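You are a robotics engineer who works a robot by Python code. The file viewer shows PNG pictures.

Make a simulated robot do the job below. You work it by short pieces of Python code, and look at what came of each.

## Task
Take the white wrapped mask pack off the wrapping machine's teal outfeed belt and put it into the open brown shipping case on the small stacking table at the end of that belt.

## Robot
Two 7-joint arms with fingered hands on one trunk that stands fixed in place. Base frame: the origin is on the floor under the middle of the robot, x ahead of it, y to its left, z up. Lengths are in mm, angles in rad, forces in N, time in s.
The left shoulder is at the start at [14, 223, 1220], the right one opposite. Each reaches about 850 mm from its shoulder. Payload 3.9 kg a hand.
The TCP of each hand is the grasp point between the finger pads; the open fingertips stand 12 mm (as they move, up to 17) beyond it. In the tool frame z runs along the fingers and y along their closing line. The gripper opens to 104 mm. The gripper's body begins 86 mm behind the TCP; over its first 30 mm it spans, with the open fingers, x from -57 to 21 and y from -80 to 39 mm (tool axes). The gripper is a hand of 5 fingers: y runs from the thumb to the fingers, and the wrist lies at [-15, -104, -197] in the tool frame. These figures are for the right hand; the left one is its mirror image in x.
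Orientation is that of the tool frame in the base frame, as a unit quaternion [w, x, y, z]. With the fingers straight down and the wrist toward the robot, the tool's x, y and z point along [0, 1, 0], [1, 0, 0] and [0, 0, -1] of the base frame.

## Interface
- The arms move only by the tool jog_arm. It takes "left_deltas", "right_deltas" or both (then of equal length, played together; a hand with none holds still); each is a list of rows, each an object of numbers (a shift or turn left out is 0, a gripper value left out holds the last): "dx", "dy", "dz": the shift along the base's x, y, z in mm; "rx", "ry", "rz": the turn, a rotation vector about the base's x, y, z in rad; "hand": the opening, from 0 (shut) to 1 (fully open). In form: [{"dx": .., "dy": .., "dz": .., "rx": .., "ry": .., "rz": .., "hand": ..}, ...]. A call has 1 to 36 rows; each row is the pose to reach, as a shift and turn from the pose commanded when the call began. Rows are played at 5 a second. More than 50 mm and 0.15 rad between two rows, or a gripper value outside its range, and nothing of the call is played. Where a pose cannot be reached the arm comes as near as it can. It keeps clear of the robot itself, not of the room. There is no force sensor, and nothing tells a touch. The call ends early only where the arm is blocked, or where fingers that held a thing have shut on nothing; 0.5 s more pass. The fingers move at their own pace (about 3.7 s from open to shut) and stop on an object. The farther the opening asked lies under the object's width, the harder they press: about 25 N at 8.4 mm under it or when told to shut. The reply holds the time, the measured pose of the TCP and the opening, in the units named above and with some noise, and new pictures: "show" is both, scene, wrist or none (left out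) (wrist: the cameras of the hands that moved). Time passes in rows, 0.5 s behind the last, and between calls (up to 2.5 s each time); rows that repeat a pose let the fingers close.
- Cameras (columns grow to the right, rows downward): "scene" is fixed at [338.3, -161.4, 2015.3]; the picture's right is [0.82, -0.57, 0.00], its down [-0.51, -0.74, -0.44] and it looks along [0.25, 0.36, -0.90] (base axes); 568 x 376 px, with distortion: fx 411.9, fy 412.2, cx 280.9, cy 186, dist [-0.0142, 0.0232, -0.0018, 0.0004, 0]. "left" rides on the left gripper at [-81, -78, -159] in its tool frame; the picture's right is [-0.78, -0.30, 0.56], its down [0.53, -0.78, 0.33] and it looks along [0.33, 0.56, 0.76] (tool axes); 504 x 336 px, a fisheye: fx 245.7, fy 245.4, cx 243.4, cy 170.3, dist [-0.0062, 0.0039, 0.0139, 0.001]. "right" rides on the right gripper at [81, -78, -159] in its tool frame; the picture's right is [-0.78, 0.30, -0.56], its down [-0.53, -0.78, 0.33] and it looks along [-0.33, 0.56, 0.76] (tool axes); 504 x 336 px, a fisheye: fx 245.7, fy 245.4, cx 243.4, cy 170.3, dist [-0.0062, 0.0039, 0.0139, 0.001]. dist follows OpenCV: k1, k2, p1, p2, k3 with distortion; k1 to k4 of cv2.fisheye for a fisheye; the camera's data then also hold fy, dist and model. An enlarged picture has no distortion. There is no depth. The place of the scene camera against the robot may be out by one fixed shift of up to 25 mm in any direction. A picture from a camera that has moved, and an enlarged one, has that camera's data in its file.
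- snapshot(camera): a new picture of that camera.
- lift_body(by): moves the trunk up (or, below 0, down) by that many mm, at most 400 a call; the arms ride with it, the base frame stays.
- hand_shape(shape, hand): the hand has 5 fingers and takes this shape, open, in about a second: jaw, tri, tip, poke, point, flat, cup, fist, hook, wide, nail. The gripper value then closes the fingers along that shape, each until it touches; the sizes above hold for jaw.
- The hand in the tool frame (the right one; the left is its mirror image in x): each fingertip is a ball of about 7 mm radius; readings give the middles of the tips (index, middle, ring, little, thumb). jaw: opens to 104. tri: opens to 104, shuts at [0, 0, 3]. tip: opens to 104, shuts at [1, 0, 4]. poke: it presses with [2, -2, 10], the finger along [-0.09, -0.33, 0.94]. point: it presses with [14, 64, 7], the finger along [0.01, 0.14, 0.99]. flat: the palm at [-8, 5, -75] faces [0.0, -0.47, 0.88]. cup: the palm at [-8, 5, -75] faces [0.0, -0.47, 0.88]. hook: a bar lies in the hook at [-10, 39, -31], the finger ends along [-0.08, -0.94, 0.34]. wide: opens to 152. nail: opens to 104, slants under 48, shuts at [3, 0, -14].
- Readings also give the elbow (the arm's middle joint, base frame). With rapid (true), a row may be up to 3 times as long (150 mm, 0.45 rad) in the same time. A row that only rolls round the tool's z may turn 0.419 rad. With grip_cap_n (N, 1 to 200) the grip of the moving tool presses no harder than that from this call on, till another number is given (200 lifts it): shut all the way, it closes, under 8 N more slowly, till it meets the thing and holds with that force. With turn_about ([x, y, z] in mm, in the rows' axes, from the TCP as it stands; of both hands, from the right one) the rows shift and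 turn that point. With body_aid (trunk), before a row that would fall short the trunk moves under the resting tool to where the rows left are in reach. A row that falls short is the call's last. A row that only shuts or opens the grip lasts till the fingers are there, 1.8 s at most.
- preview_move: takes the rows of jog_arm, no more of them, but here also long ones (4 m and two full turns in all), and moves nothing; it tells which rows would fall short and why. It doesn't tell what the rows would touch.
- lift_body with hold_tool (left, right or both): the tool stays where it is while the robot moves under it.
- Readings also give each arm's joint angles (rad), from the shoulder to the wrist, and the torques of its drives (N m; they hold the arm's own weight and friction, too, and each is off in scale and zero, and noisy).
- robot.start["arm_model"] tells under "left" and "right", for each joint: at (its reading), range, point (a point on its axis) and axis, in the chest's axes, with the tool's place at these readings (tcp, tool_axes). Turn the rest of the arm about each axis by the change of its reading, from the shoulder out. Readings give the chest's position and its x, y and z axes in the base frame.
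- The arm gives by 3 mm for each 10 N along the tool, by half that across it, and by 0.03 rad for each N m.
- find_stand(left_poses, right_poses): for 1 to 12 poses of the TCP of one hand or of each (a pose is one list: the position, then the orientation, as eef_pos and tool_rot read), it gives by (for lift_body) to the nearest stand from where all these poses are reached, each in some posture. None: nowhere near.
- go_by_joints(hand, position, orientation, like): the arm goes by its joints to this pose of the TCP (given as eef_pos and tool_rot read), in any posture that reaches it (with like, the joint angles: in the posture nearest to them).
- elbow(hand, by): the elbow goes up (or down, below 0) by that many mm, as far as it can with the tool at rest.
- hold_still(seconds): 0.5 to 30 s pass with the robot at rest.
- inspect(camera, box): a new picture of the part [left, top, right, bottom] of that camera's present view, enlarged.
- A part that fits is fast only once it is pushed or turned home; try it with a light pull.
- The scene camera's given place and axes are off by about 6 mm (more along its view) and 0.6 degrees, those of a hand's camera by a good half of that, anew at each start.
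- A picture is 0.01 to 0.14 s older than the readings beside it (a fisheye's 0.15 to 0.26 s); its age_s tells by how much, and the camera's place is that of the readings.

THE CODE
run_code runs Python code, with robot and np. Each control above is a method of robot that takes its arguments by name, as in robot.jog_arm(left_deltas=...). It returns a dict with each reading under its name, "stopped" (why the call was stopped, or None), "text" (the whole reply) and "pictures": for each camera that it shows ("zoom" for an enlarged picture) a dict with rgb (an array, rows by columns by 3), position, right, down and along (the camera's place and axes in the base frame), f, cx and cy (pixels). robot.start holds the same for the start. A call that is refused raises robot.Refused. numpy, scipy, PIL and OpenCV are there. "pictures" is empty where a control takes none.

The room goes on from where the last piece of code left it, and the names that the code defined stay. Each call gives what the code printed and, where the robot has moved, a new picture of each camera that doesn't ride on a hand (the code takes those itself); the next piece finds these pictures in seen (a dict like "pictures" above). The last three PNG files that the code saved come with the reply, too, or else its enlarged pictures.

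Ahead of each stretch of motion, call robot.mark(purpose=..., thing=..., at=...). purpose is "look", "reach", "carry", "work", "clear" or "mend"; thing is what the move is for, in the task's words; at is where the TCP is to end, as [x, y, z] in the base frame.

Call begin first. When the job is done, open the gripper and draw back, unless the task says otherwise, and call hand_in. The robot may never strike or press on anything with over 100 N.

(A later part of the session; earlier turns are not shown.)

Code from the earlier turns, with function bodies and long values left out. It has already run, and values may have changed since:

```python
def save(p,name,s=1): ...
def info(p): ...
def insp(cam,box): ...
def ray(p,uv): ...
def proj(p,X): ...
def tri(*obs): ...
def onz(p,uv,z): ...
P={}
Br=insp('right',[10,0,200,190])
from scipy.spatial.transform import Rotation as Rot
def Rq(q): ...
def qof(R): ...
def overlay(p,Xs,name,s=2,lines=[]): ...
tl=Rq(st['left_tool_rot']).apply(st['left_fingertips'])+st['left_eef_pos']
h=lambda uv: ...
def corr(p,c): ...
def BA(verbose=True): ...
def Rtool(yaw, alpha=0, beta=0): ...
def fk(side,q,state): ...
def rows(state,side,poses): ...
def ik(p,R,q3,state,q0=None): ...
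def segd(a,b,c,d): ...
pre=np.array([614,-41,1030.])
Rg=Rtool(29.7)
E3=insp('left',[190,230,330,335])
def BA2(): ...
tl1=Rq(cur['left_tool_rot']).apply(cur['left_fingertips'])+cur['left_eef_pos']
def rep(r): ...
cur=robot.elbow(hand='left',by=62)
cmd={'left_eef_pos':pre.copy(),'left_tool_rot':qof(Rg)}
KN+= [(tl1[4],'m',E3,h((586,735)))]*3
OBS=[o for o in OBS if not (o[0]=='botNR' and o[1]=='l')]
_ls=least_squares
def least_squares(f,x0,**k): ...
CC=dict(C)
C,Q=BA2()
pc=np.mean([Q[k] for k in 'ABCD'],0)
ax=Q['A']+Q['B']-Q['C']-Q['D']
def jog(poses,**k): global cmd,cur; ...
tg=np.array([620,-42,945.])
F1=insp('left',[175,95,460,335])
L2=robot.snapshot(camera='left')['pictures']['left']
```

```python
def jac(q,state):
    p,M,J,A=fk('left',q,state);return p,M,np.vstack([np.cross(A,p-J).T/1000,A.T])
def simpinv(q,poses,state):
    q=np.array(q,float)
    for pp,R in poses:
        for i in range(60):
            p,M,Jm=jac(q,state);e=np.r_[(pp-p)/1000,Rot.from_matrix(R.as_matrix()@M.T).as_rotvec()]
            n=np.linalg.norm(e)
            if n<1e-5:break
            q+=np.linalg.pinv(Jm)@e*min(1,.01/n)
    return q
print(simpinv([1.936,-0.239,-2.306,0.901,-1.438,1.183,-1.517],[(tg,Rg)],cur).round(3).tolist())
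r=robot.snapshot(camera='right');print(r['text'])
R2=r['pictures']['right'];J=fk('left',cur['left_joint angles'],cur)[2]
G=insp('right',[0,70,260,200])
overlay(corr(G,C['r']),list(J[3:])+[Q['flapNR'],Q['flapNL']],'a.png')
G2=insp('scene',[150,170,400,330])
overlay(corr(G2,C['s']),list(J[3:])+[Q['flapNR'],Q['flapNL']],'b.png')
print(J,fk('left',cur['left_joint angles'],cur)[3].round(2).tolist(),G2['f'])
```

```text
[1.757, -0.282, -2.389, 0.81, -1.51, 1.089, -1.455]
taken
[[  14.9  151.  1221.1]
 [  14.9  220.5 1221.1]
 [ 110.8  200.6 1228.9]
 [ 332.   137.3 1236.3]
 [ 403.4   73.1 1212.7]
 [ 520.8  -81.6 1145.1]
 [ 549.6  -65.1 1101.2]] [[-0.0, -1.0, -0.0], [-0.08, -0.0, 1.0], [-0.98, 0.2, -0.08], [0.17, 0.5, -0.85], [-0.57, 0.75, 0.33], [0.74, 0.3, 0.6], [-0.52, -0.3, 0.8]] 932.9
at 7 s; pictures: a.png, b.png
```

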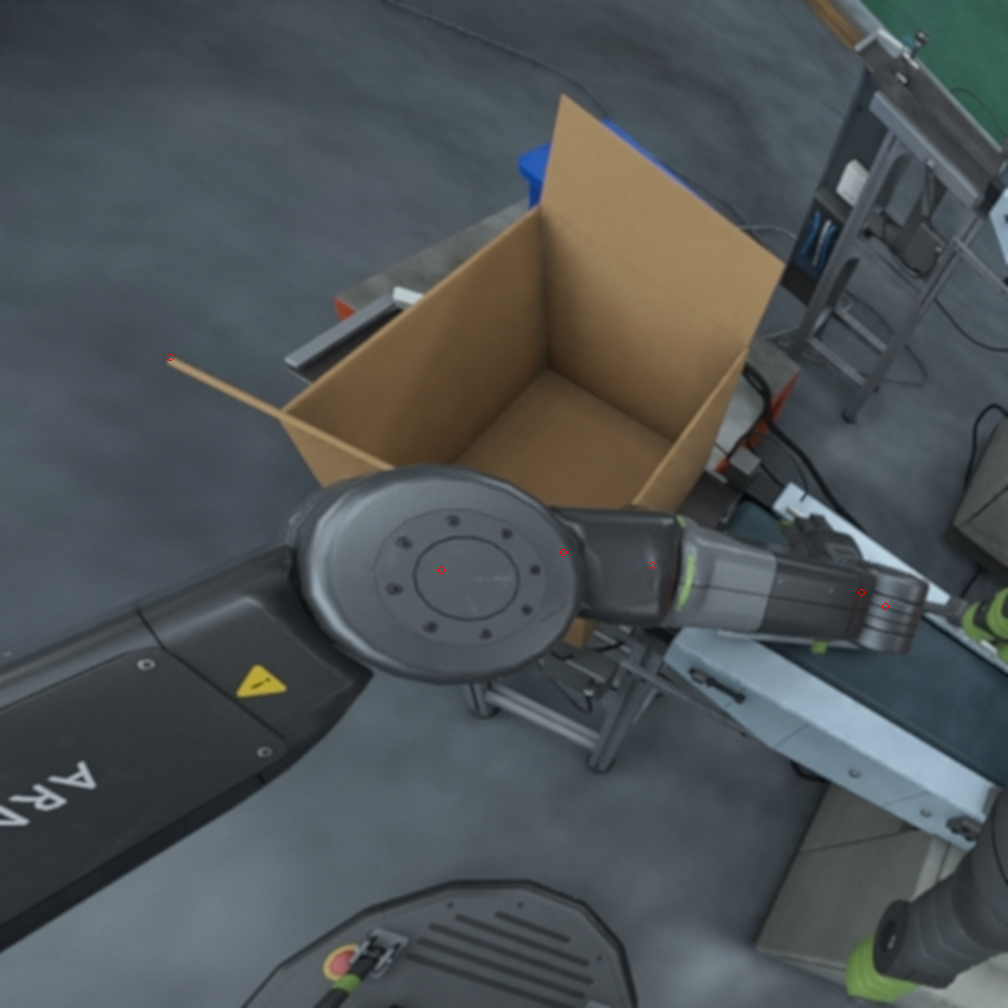

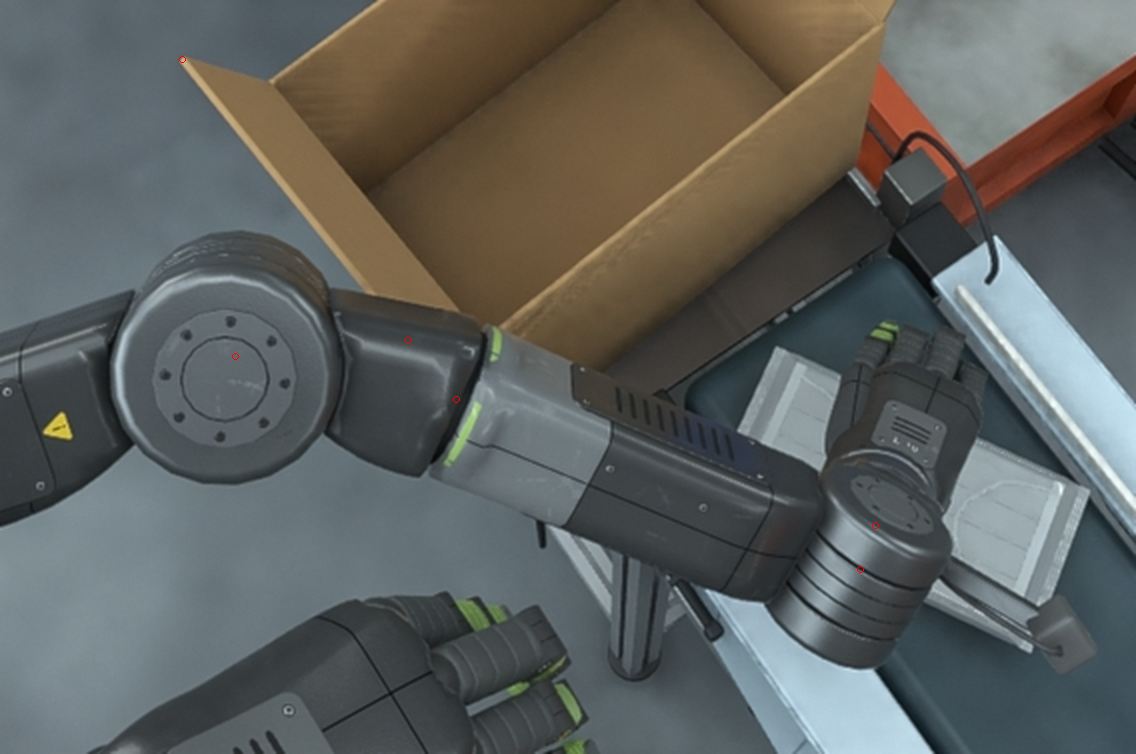

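```python
def edge(a,b,n=60): return a+(b-a)*np.linspace(0,1,n)[:,None]
def boxedges(Q):
    return np.vstack([edge(Q[a],Q[b]) for a,b in [('flapNL','flapNR'),('flapNL','rimNL'),('flapNR','rimNR'),('rimNL','rimFL'),('rimNR','rimFR'),('flapFL','flapFR'),('flapFR','rimFR'),('flapFL','rimFL'),('rimNL','rimNR'),('rimFL','rimFR')]])
BE=boxedges(Q)
def capd(X,a,b,r):
    t=np.clip((X-a)@(b-a)/((b-a)@(b-a)),0,1);return np.linalg.norm(X-a-t[:,None]*(b-a),axis=1).min()-r
def cyld(X,c,a,r,hl):
    s=(X-c)@a;rr=np.linalg.norm(X-c-s[:,None]*a,axis=1);u=np.abs(s)-hl;v=rr-r
    return np.min(np.where((u<0)&(v<0),np.maximum(u,v),np.hypot(np.maximum(u,0),np.maximum(v,0))))
def clear(q,state):
    p,M,J,A=fk('left',q,state)
    return dict(upper=capd(BE,J[2],J[3],48),elbow=cyld(BE,J[3],A[3],48,44),fore=min(capd(BE,J[3],J[4],42),capd(BE,J[4],J[5]+A[4]*45,42)),wrist=cyld(BE,J[5],A[5],33,45),flange=cyld(BE,J[5]-A[6]*55,A[6],38,30))
def fm(d): return {k:round(v) for k,v in d.items()}
print(fm(clear(cur['left_joint angles'],cur)))
for q3 in(-1.8,-2.0,-2.2,-2.45):
    q,e=ik(np.array([620,-42,914.]),Rg,q3,cur);print(q3,fk('left',q,cur)[2][3],fm(clear(q,cur)))
for up in (0,55):
  s2=dict(cur);s2['chest position']=np.array(cur['chest position'])+[0,0,up]
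  for x in (570,600):
    for q3 in (-1.8,-2.1,-2.45):
        q,e=ik(np.array([x,240,905.]),Rtool(95,18),q3,s2);print(up,x,q3,round(e,1),fk('left',q,s2)[2][3],fm(clear(q,s2)))
```

```text
{'upper': 58, 'elbow': 42, 'fore': 31, 'wrist': 187, 'flange': 157}
-1.8 [ 331.6  145.5 1178.7] {'upper': 27, 'elbow': 25, 'fore': -7, 'wrist': 174, 'flange': 160}
-2.0 [ 332.   138.3 1200.1] {'upper': 35, 'elbow': 21, 'fore': 4, 'wrist': 176, 'flange': 160}
-2.2 [ 329.5  127.1 1219.7] {'upper': 49, 'elbow': 32, 'fore': 22, 'wrist': 177, 'flange': 160}
-2.45 [ 322.8  108.3 1240. ] {'upper': 69, 'elbow': 53, 'fore': 46, 'wrist': 177, 'flange': 160}
0 570 -1.8 0.0 [ 311.4  359.5 1199.9] {'upper': 49, 'elbow': 46, 'fore': -21, 'wrist': 17, 'flange': 35}
0 570 -2.1 0.0 [ 317.8  345.8 1238.5] {'upper': 63, 'elbow': 51, 'fore': 7, 'wrist': 17, 'flange': 35}
0 570 -2.45 0.0 [ 323.9  314.3 1279.8] {'upper': 91, 'elbow': 74, 'fore': 30, 'wrist': 17, 'flange': 35}
0 600 -1.8 0.0 [ 323.4  329.6 1195.6] {'upper': 28, 'elbow': 24, 'fore': -20, 'wrist': 14, 'flange': 32}
0 600 -2.1 0.0 [ 328.3  317.7 1227.5] {'upper': 45, 'elbow': 29, 'fore': 6, 'wrist': 14, 'flange': 32}
0 600 -2.45 0.0 [ 332.9  291.5 1260.4] {'upper': 70, 'elbow': 54, 'fore': 30, 'wrist': 14, 'flange': 32}
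55 570 -1.8 0.0 [ 312.6  348.2 1223.4] {'upper': 57, 'elbow': 50, 'fore': -7, 'wrist': 17, 'flange': 35}
55 570 -2.1 0.0 [ 322.   335.  1258.8] {'upper': 74, 'elbow': 59, 'fore': 18, 'wrist': 17, 'flange': 35}
55 570 -2.45 0.0 [ 331.3  305.4 1296.2] {'upper': 103, 'elbow': 86, 'fore': 39, 'wrist': 17, 'flange': 35}
55 600 -1.8 0.0 [ 323.8  315.1 1218.6] {'upper': 42, 'elbow': 30, 'fore': -4, 'wrist': 14, 'flange': 32}
55 600 -2.1 0.0 [ 330.8  304.3 1246.5] {'upper': 59, 'elbow': 42, 'fore': 19, 'wrist': 14, 'flange': 32}
55 600 -2.45 0.0 [ 337.5  280.9 1274.8] {'upper': 81, 'elbow': 65, 'fore': 39, 'wrist': 14, 'flange': 32}
at 7 s; pictures: none, as the robot has not moved
```

```python
robot.mark(purpose='reach',thing='white wrapped mask pack',at=[621,-42,914])
cur=robot.elbow(hand='left',by=32);rep(cur)
g=np.array([621,-42,913.5])
if cur['left_joint angles'][2]<-2.25:
    jog([(tg+(g-tg)*t,Rg,hh) for t,hh in ((.65,.83),(1,.81))])
    print(fm(clear(cur['left_joint angles'],cur)))
def lview(name='b.png',keys=['A','B','C','D','mC','mD','p4','p6']):
    L=robot.snapshot(camera='left')['pictures']['left']
    overlay(corr(L,C['l']+C['m']),[Q[k] for k in keys]+list(Rq(cur['left_tool_rot']).apply(cur['left_fingertips'])+cur['left_eef_pos']),name);return L
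L3=lview()
```

```text
None
 7.7
 [619.4, -40.8, 946.2]
 [-0.002, 0.504, 0.864, 0.0]
 127.4
 [[-5.8, 69.8, -4.2], [11.6, 71.0, -2.7], [27.2, 71.1, -6.7], [42.5, 67.9, -27.5], [0.1, -71.1, -5.2]]
 [1.768, -0.291, -2.41, 0.81, -1.482, 1.08, -1.461]
 [18.87, 1.48, 3.51, -3.76, -0.78, 0.25, 0.0]
 [320.6, 115.2, 1265.6]
 [-24.3, -0.7, 1220.9]
 flap 100.57317080858695
None
 8.6
 [618.9, -42.0, 915.0]
 [-0.002, 0.503, 0.864, 0.0]
 124.4
 [[-6.1, 68.5, -2.6], [11.4, 69.3, -2.1], [27.2, 68.5, -4.6], [42.3, 65.3, -26.2], [-0.1, -66.2, -2.5]]
 [1.679, -0.29, -2.379, 0.764, -1.573, 1.08, -1.443]
 [20.23, 0.4, 3.29, -3.31, -0.72, 0.07, 0.03]
 [322.0, 118.5, 1238.4]
 [-24.4, -0.7, 1220.7]
 flap 82.01303952192403
{'upper': 64, 'elbow': 47, 'fore': 39, 'wrist': 177, 'flange': 159}
at 9 s; pictures: scene, b.png
```

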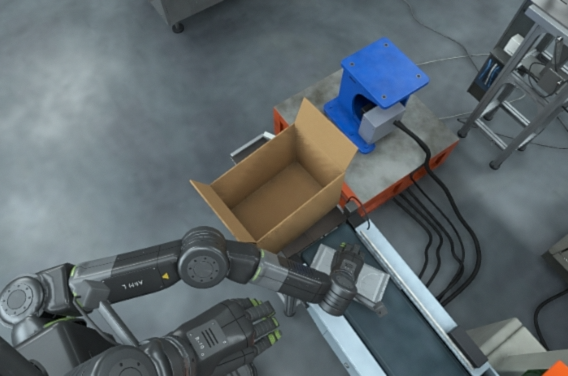

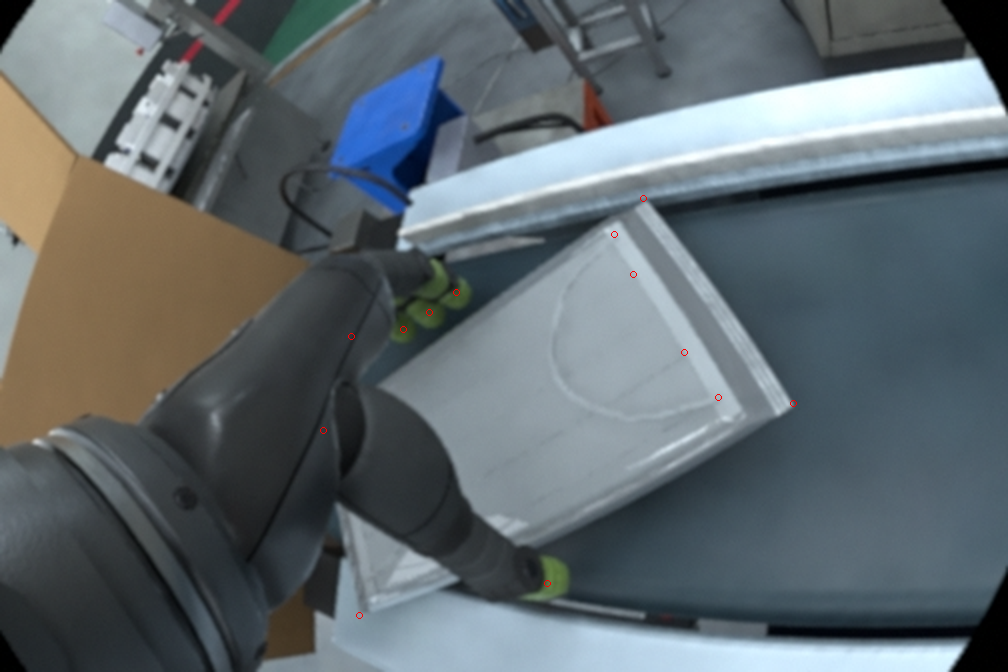

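```python
robot.mark(purpose='reach',thing='white wrapped mask pack',at=[621,-42,912])
g2=g+[0.5,0,-1.5]
jog([(g2,Rg,.76),(g2,Rg,.58),(g2,Rg,.58)],grip_cap_n=12)
print(fm(clear(cur['left_joint angles'],cur)))
L4=lview()
F4=insp('left',[160,85,410,325]);save(F4,'c.png',2)
```

```text
None
 10.5
 [621.7, -41.6, 912.7]
 [-0.002, 0.504, 0.864, -0.001]
 87.8
 [[-6.3, 45.4, 3.8], [10.8, 49.1, 4.0], [26.9, 48.7, -0.2], [43.2, 48.9, -14.9], [0.1, -40.6, 4.6]]
 [1.669, -0.293, -2.377, 0.745, -1.571, 1.079, -1.456]
 [18.55, 0.49, 2.89, -3.67, -0.66, 0.13, 0.0]
 [322.5, 114.6, 1234.9]
 [-24.6, -0.9, 1220.7]
 flap 81.18544107231321
{'upper': 62, 'elbow': 45, 'fore': 38, 'wrist': 177, 'flange': 160}
at 11 s; pictures: scene, b.png, c.png
```

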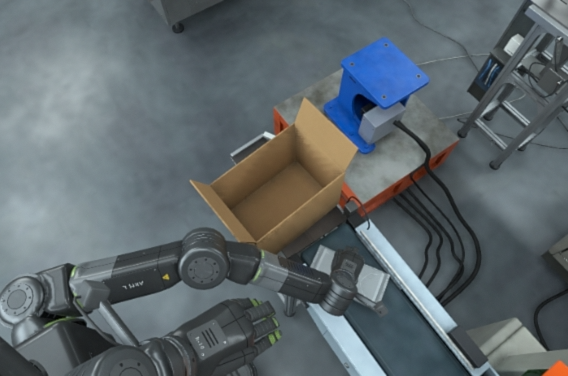

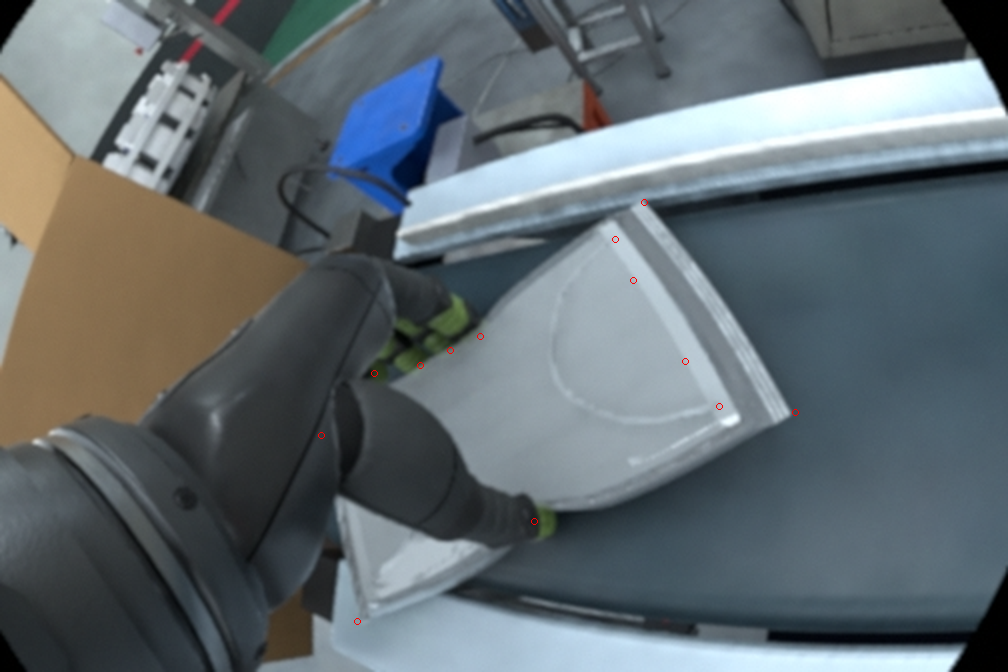

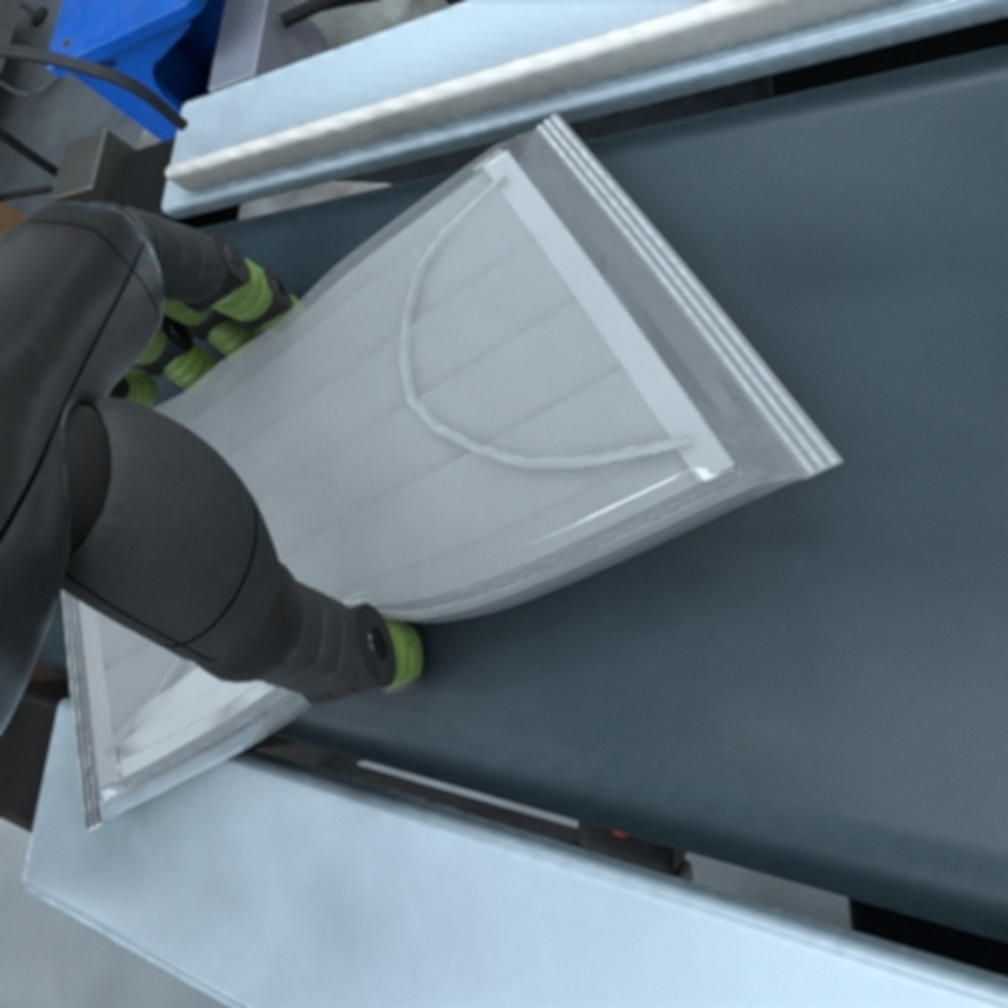

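```python
robot.mark(purpose='carry',thing='white wrapped mask pack',at=[621,-42,967])
cur=robot.lift_body(by=55);rep(cur);print(cur['text'])
L5=lview()
F5=insp('left',[160,85,410,325]);save(F5,'c.png',2)
G5=insp('scene',[285,220,415,330]);save(G5,'d.png',2)
```

```text
None
 12.5
 [622.4, -42.7, 966.7]
 [-0.003, 0.504, 0.864, 0.0]
 87.2
 [[-5.2, 50.1, 3.5], [11.0, 50.2, 3.9], [27.5, 46.3, 0.0], [43.4, 46.5, -14.3], [0.1, -52.1, 3.3]]
 [1.576, -0.248, -2.159, 0.709, -1.796, 1.169, -1.489]
 [20.33, -0.1, 3.83, -2.38, -0.63, 0.22, 0.04]
 [325.9, 125.3, 1266.2]
 [-27.7, -0.2, 1275.3]
 flap 101.22389710674156
t: 12.5
left_eef_pos: [622.4, -42.7, 966.7]
left_tool_rot: [-0.003, 0.504, 0.864, 0.0]
left_opening: 87.2
left_shape: wide
left_fingertips: [[-5.2, 50.1, 3.5], [11.0, 50.2, 3.9], [27.5, 46.3, 0.0], [43.4, 46.5, -14.3], [0.1, -52.1, 3.3]]
left_joint angles: [1.576, -0.248, -2.159, 0.709, -1.796, 1.169, -1.489]
left_joint torques: [20.33, -0.1, 3.83, -2.38, -0.63, 0.22, 0.04]
left_elbow: [325.9, 125.3, 1266.2]
right_eef_pos: [297.7, -61.1, 1470.9]
right_tool_rot: [-0.001, 0.708, 0.707, 0.0]
right_opening: 104.0
right_shape: jaw
right_fingertips: [[5.4, 57.7, 2.0], [-10.9, 59.2, 4.2], [-28.5, 58.2, -0.5], [-43.3, 56.6, -19.1], [0.3, -59.0, 2.3]]
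right_joint angles: [2.426, 0.403, -1.185, 1.653, -1.318, 2.011, -1.794]
right_joint torques: [7.17, -0.61, 5.88, -5.39, -0.57, -0.12, -0.05]
right_elbow: [209.9, -331.3, 1514.9]
trunk travel left (down, up): [-389.0, 2.0]
chest position: [-27.7, -0.2, 1275.3]
chest axes: [[1.0, 0.0, -0.0021], [0.0, 1.0, 0.0011], [0.0021, -0.0011, 1.0]]
at 13 s; pictures: scene, b.png, c.png, d.png
```

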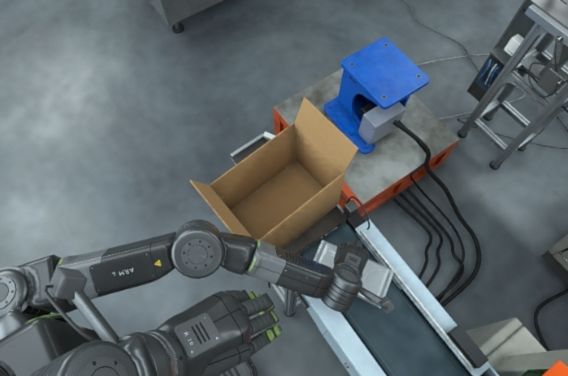

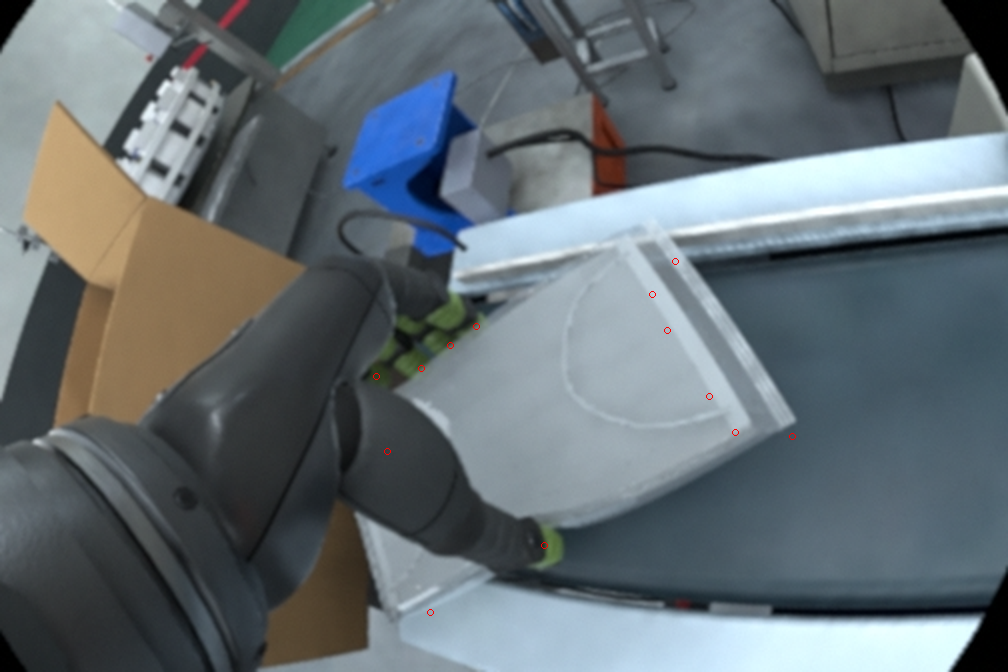

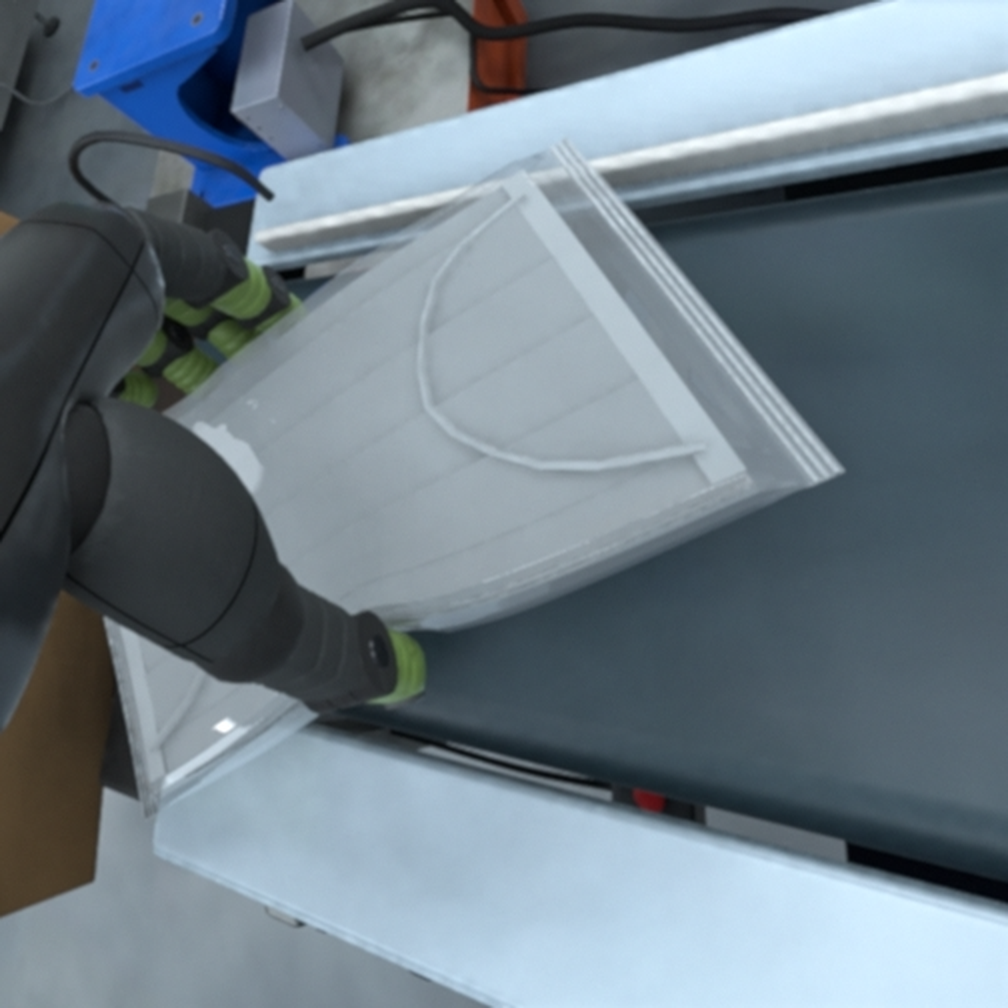

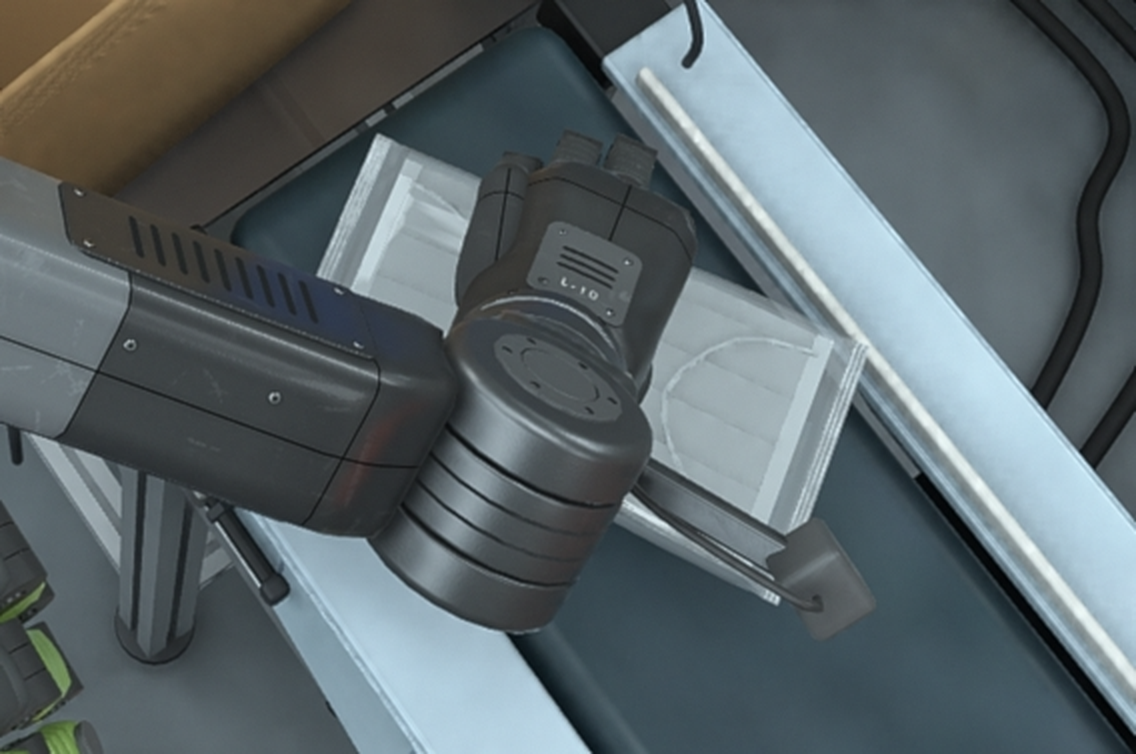

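```python
CC=dict(C);CC['m']=C['l']+C['m'];CC['l']=C['l']+C['n']
bk=['rimNL','rimFL','rimFR','rimNR','flapNL','flapNR','flapFL','flapFR','floorFL','botNR']
for k in bk:
    print(k,*tri(*[(corr(p,CC[c]),uv) for kk,c,p,uv in OBS if kk==k]))
def boxpts(x):
    c=x[:3];R=Rot.from_rotvec(x[3:6]/100);L,W,H,fl,a1,a2,tf=x[6:13];o={}
    for e,sx,a in(('N',-1,a1),('F',1,a2)):
        for s,sy in(('L',1),('R',-1)):
            o['rim'+e+s]=[sx*L/2,sy*W/2,0];o['bot'+e+s]=[sx*(L/2+1),sy*(W/2+1),-H];o['floor'+e+s]=[sx*(L/2-3),sy*(W/2-3),-H+tf]
            o['flap'+e+s]=[sx*(L/2+fl*np.sin(a/100)),sy*W/2,fl*np.cos(a/100)]
    return {k:c+R.apply(v) for k,v in o.items()}
def fitbox():
    def f(x):
        B=boxpts(x);r=[]
        for k,c,p,uv in OBS:
            if k in B:
                o,d=ray(corr(p,CC[c]),uv);r+=list(np.cross(B[k]-o,d)/1.5)
        return np.r_[r,(x[12]-5)/3]
    s=_ls(f,np.array([577,237,1085,0,0,9,288,196,215,95,30,30,5.]),loss='soft_l1');print(s.cost,s.x)
    return s.x,boxpts(s.x)
bx,BQ=fitbox()
for k in BQ: print(k,BQ[k])
BE=boxedges(BQ)
```

```text
rimNL [ 429.6  327.4 1070.5] [0.8 1.1 1. ]
rimFL [ 710.9  349.6 1090.1] [0.9 1.8 1.3 0.6]
rimFR [ 729.8  153.  1090.2] [0.3 1.8 0.9 1.1]
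rimNR [ 443.4  128.2 1075.5] [1.  1.8 1.3]
flapNL [ 389.1  321.2 1156.9] [0.3 0.4 0.7]
flapNR [ 405.3  126.  1158.8] [0.3 0.4 0.4]
flapFL [ 740.7  352.4 1176.5] [0.8 0.8 1.6]
flapFR [ 758.1  157.7 1177.2] [0.3 0.1 0.6 0.4]
floorFL [719.2 343.2 884.6] [0.7 0.5 1. ]
botNR [457.6 130.4 854.6] [1.4 2.4 2.4]
12.936829874278319 [ 578.5  239.5 1081.6   -0.3   -6.2    8.5  285.2  196.8  216.7   91.3
   38.    38.6    5. ]
rimNL [ 428.4  325.6 1072.3]
botNL [440.7 326.3 855.9]
floorNL [444.7 322.7 861.2]
flapNL [ 389.4  322.7 1154.8]
rimNR [ 445.   129.4 1073.4]
botNR [457.5 128.2 857.1]
floorNR [460.8 132.5 862.3]
flapNR [ 406.   126.6 1156. ]
rimFL [ 712.   349.7 1089.9]
botFL [726.3 350.6 873.6]
floorFL [722.4 346.3 878.4]
flapFL [ 741.   352.6 1176.4]
rimFR [ 728.6  153.5 1091. ]
botFR [743.1 152.5 874.8]
floorFR [738.5 156.1 879.5]
flapFR [ 757.6  156.5 1177.6]
at 13 s; pictures: none, as the robot has not moved
```

```python
RB=Rot.from_rotvec(bx[3:6]/100);fc=np.mean([BQ['floor'+k] for k in('NL','NR','FL','FR')],0);print(fc)
HP=np.array([[x,y,z] for x in(-14,50) for y,z in[(72,0),(78,-35),(60,-65),(39,-90)]]+[[0,-72,0],[0,-72,-30],[15,-80,-116]],float)
camc=np.array([-85,-85,-170.])
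def toB(X): return RB.inv().apply(np.atleast_2d(X)-fc)
def putpose(al,dy,hz,dx=0,yw=90): return fc+RB.apply([dx,dy,hz]),RB*Rtool(yw,al)
for al in (12,16,20,24):
  for dy in(-4,2):
    hz=50*np.sin(np.radians(al))+13
    p,R=putpose(al,dy,hz);hb=toB(R.apply(HP)+p);cb=toB(R.apply(camc)+p)[0]
    for q3 in(-1.9,-2.3):
        q,e=ik(p,R,q3,cur)
        print(al,dy,q3,round(e,1),p,fm(clear(q,cur)),'fing',round(95-hb[:,1].max()),'thumb',round(95+hb[:,1].min()),'cam',round(139-cb[0]-25),round(95+cb[1]-25))
```

```text
[591.6 239.4 870.4]
12 -4 -1.9 0.0 [590.5 235.4 893.7] {'upper': 46, 'elbow': 34, 'fore': -7, 'wrist': -8, 'flange': 16} fing 15 thumb 21 cam 29 18
12 -4 -2.3 0.0 [590.5 235.4 893.7] {'upper': 73, 'elbow': 57, 'fore': 21, 'wrist': -8, 'flange': 16} fing 15 thumb 21 cam 29 18
12 2 -1.9 0.0 [590.  241.4 893.7] {'upper': 47, 'elbow': 36, 'fore': -7, 'wrist': -4, 'flange': 20} fing 9 thumb 27 cam 29 24
12 2 -2.3 0.0 [590.  241.4 893.7] {'upper': 74, 'elbow': 58, 'fore': 21, 'wrist': -4, 'flange': 20} fing 9 thumb 27 cam 29 24
16 -4 -1.9 0.0 [590.3 235.4 897.1] {'upper': 52, 'elbow': 40, 'fore': -3, 'wrist': 4, 'flange': 22} fing 14 thumb 22 cam 29 31
16 -4 -2.3 0.0 [590.3 235.4 897.1] {'upper': 80, 'elbow': 64, 'fore': 25, 'wrist': 4, 'flange': 22} fing 14 thumb 22 cam 29 31
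16 2 -1.9 0.0 [589.8 241.4 897.1] {'upper': 54, 'elbow': 43, 'fore': -3, 'wrist': 9, 'flange': 28} fing 8 thumb 28 cam 29 37
16 2 -2.3 0.0 [589.8 241.4 897.1] {'upper': 81, 'elbow': 64, 'fore': 25, 'wrist': 9, 'flange': 28} fing 8 thumb 28 cam 29 37
20 -4 -1.9 0.0 [590.1 235.4 900.4] {'upper': 59, 'elbow': 48, 'fore': 1, 'wrist': 20, 'flange': 35} fing 14 thumb 23 cam 29 44
20 -4 -2.3 0.0 [590.1 235.4 900.4] {'upper': 86, 'elbow': 70, 'fore': 29, 'wrist': 20, 'flange': 35} fing 14 thumb 23 cam 29 44
20 2 -1.9 0.0 [589.6 241.4 900.4] {'upper': 61, 'elbow': 51, 'fore': 1, 'wrist': 25, 'flange': 41} fing 8 thumb 29 cam 29 50
20 2 -2.3 0.0 [589.6 241.4 900.4] {'upper': 87, 'elbow': 71, 'fore': 29, 'wrist': 25, 'flange': 41} fing 8 thumb 29 cam 29 50
24 -4 -1.9 0.0 [589.9 235.5 903.7] {'upper': 67, 'elbow': 57, 'fore': 4, 'wrist': 35, 'flange': 49} fing 14 thumb 25 cam 29 57
24 -4 -2.3 0.0 [589.9 235.5 903.7] {'upper': 92, 'elbow': 76, 'fore': 32, 'wrist': 35, 'flange': 49} fing 14 thumb 25 cam 29 57
24 2 -1.9 0.0 [589.4 241.4 903.6] {'upper': 69, 'elbow': 60, 'fore': 3, 'wrist': 41, 'flange': 55} fing 8 thumb 31 cam 29 63
24 2 -2.3 0.0 [589.4 241.4 903.6] {'upper': 93, 'elbow': 77, 'fore': 31, 'wrist': 41, 'flange': 55} fing 8 thumb 31 cam 29 63
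at 13 s; pictures: none, as the robot has not moved
```

```python
from scipy.interpolate import PchipInterpolator
from scipy.spatial.transform import Slerp
cmd={'left_eef_pos':np.array([621.5,-42,967.]),'left_tool_rot':qof(Rg)}
pa,Rp=putpose(20,-5,272);print(pa)
W=np.array([cmd['left_eef_pos'],[617,-36,1060],[606,10,1140],[590,110,1165],[578,200,1160],pa])
sW=np.r_[0,np.cumsum(np.linalg.norm(np.diff(W,axis=0),axis=1))];sp=PchipInterpolator(sW/sW[-1],W)
n=18;u=np.arange(1,n+1)/n;s=.25*u+.75*(1-np.cos(np.pi*u))/2
sl=Slerp([0,1],Rot.concatenate([Rg,Rp]))
poses=[(sp(t),sl(min(1,t)),.54) for t in s]
PK=np.array([[x,y,14] for x in np.linspace(-105,105,8) for y in(-58,0,58)])
ok=True
for p,R,_ in poses:
    X=R.apply(PK)+p;d=np.linalg.norm(X[:,None]-BE[None],axis=2).min()
    q,e=ik(p,R,-1.8,cur);c=min(clear(q,cur).values());print(p,round(d),round(c),round(e,1))
    ok&=d>25 and c>10
pv=robot.preview_move(left_deltas=rows(cmd,'left',poses))['text'];print(pv)
if ok and 'every row is in reach' in pv:
    robot.mark(purpose='carry',thing='white wrapped mask pack',at=pa.tolist())
    jog(poses)
    Q.update(BQ);L6=lview(keys=list(BQ))
    G6=insp('right',[0,60,240,230]);save(G6,'c.png',2)
```

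```text
[ 575.2  234.6 1141.9]
[621.4 -41.9 975.7] 139 36 0.0
[621.  -41.6 989.3] 128 45 0.0
[ 620.3  -40.8 1007.1] 114 57 0.0
[ 619.1  -39.3 1028.6] 98 72 0.0
[ 617.5  -36.9 1052.8] 81 90 0.0
[ 615.2  -31.1 1080.3] 65 109 0.0
[ 611.6  -16.4 1111. ] 48 131 0.0
[ 607.2    4.  1135.8] 41 148 0.0
[ 602.5   28.6 1148.8] 39 158 0.0
[ 597.3   61.1 1158.8] 47 167 0.0
[ 592.1   95.3 1164.3] 54 172 0.0
[ 587.7  126.  1164.8] 41 174 0.0
[ 583.5  154.6 1163.8] 58 175 0.0
[ 580.2  179.8 1162. ] 58 174 0.0
[ 578.   200.5 1159.9] 57 173 0.0
[ 576.5  216.2 1154.1] 53 170 0.0
[ 575.7  227.5 1146.8] 49 166 0.0
[ 575.2  234.6 1141.9] 46 163 0.0
every row is in reach
left fingertips at the last pose, as now bent (base frame): [[578.0, 280.0, 1121.0], [562.0, 279.0, 1120.0], [546.0, 275.0, 1124.0], [529.0, 279.0, 1136.0], [578.0, 185.0, 1157.0]]
stopped in row 5 (left hand): the held thing left the tool; the commanded pose is now the measured one
 14.1
 [619.7, -37.8, 1034.8]
 [0.003, 0.425, 0.905, -0.026]
 82.5
 [[-6.2, 48.7, 4.1], [10.8, 47.5, 4.2], [27.4, 47.5, 0.0], [43.1, 48.9, -15.2], [0.0, -48.4, 3.2]]
 [1.62, -0.204, -1.901, 0.716, -1.892, 1.4, -1.44]
 [19.01, -0.69, 4.11, -1.55, -0.77, 0.04, -0.04]
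 [329.1, 139.1, 1285.6]
 [-28.8, -2.0, 1276.9]
 flap 126.64576830326386
t: 14.1
left_eef_pos: [619.7, -37.8, 1034.8]
left_tool_rot: [0.003, 0.425, 0.905, -0.026]
left_opening: 82.5
left_shape: wide
left_fingertips: [[-6.2, 48.7, 4.1], [10.8, 47.5, 4.2], [27.4, 47.5, 0.0], [43.1, 48.9, -15.2], [0.0, -48.4, 3.2]]
left_joint angles: [1.62, -0.204, -1.901, 0.716, -1.892, 1.4, -1.44]
left_joint torques: [19.01, -0.69, 4.11, -1.55, -0.77, 0.04, -0.04]
left_elbow: [329.1, 139.1, 1285.6]
right_eef_pos: [297.2, -59.8, 1470.0]
right_tool_rot: [-0.001, 0.708, 0.707, 0.0]
right_opening: 104.0
right_shape: jaw
right_fingertips: [[5.4, 57.7, 2.0], [-10.9, 59.2, 4.2], [-28.5, 58.2, -0.5], [-43.3, 56.6, -19.1], [0.3, -59.0, 2.3]]
right_joint angles: [2.424, 0.403, -1.185, 1.658, -1.318, 2.009, -1.792]
right_joint torques: [6.52, 0.19, 5.02, -4.79, -0.71, -0.32, 0.03]
right_elbow: [208.4, -332.3, 1511.7]
left joints allow a turn about the tool's z of: [1.396, -0.175]
trunk travel left (down, up): [-391.0, 0.0]
chest position: [-28.8, -2.0, 1276.9]
chest axes: [[1.0, 0.0, -0.0015], [0.0, 1.0, 0.0009], [0.0015, -0.0009, 1.0]]
stopped in row 5 (left hand): the held thing left the tool; the commanded pose is now the measured one
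at 14 s; pictures: scene, b.png, c.png
```

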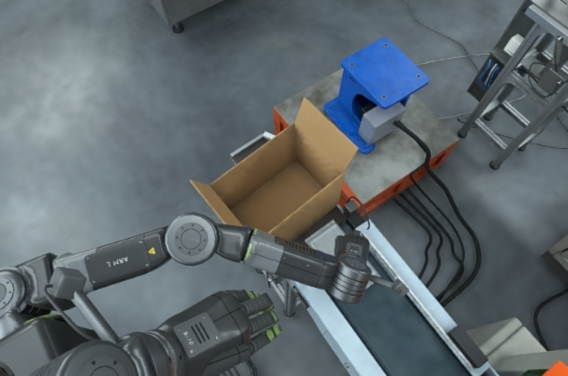

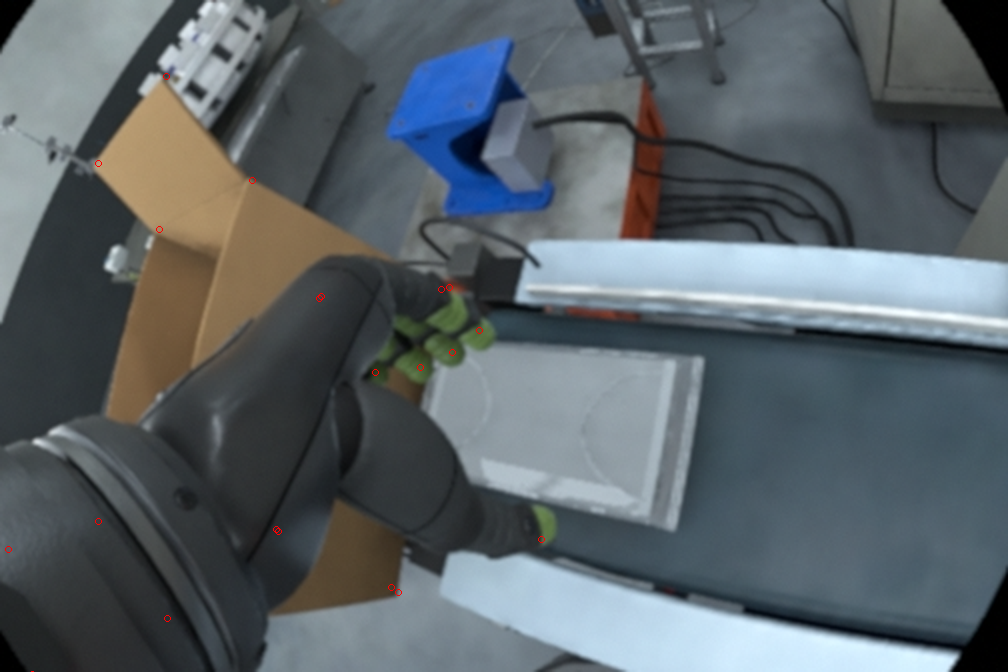

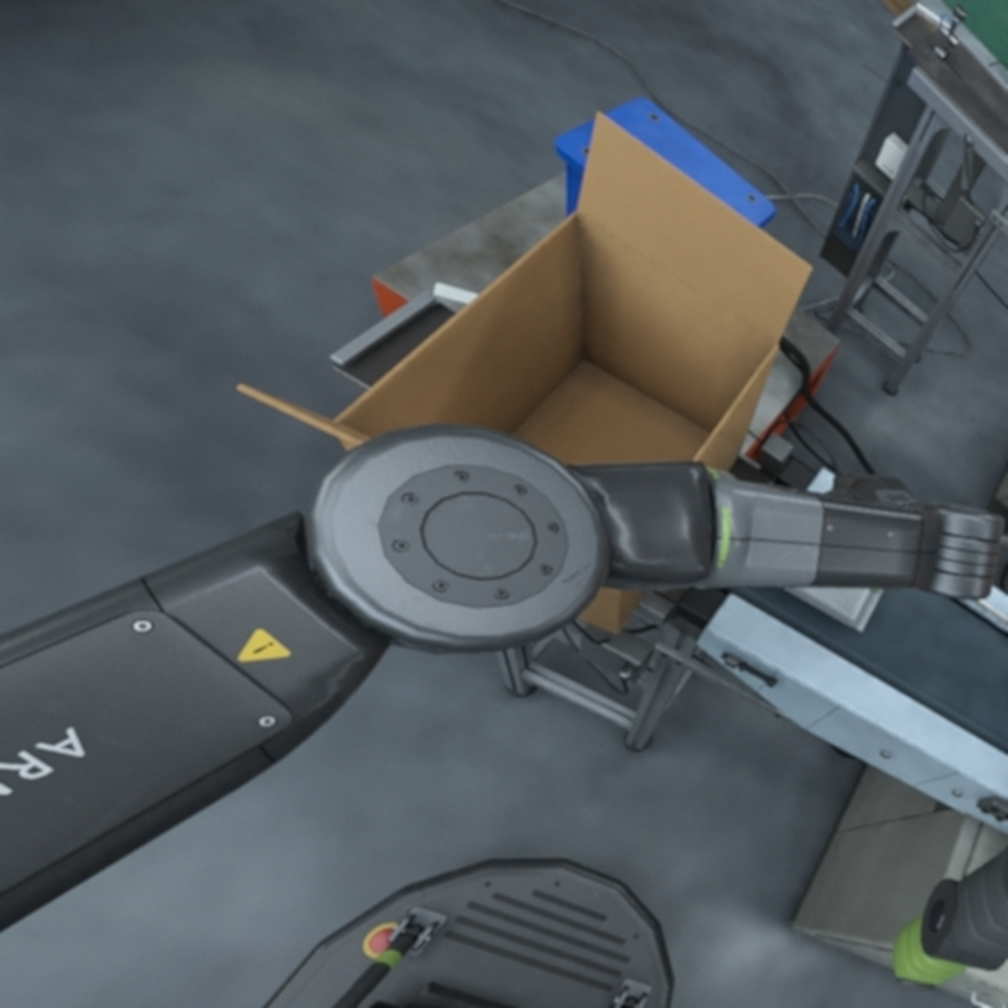

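```python
F7=insp('left',[195,130,375,310]);save(F7,'a.png',2)
G7=insp('scene',[285,205,415,315]);save(G7,'b.png',2)
H7=insp('right',[120,110,220,210]);save(H7,'c.png',2)
```

```text
at 14 s; pictures: a.png, b.png, c.png
```

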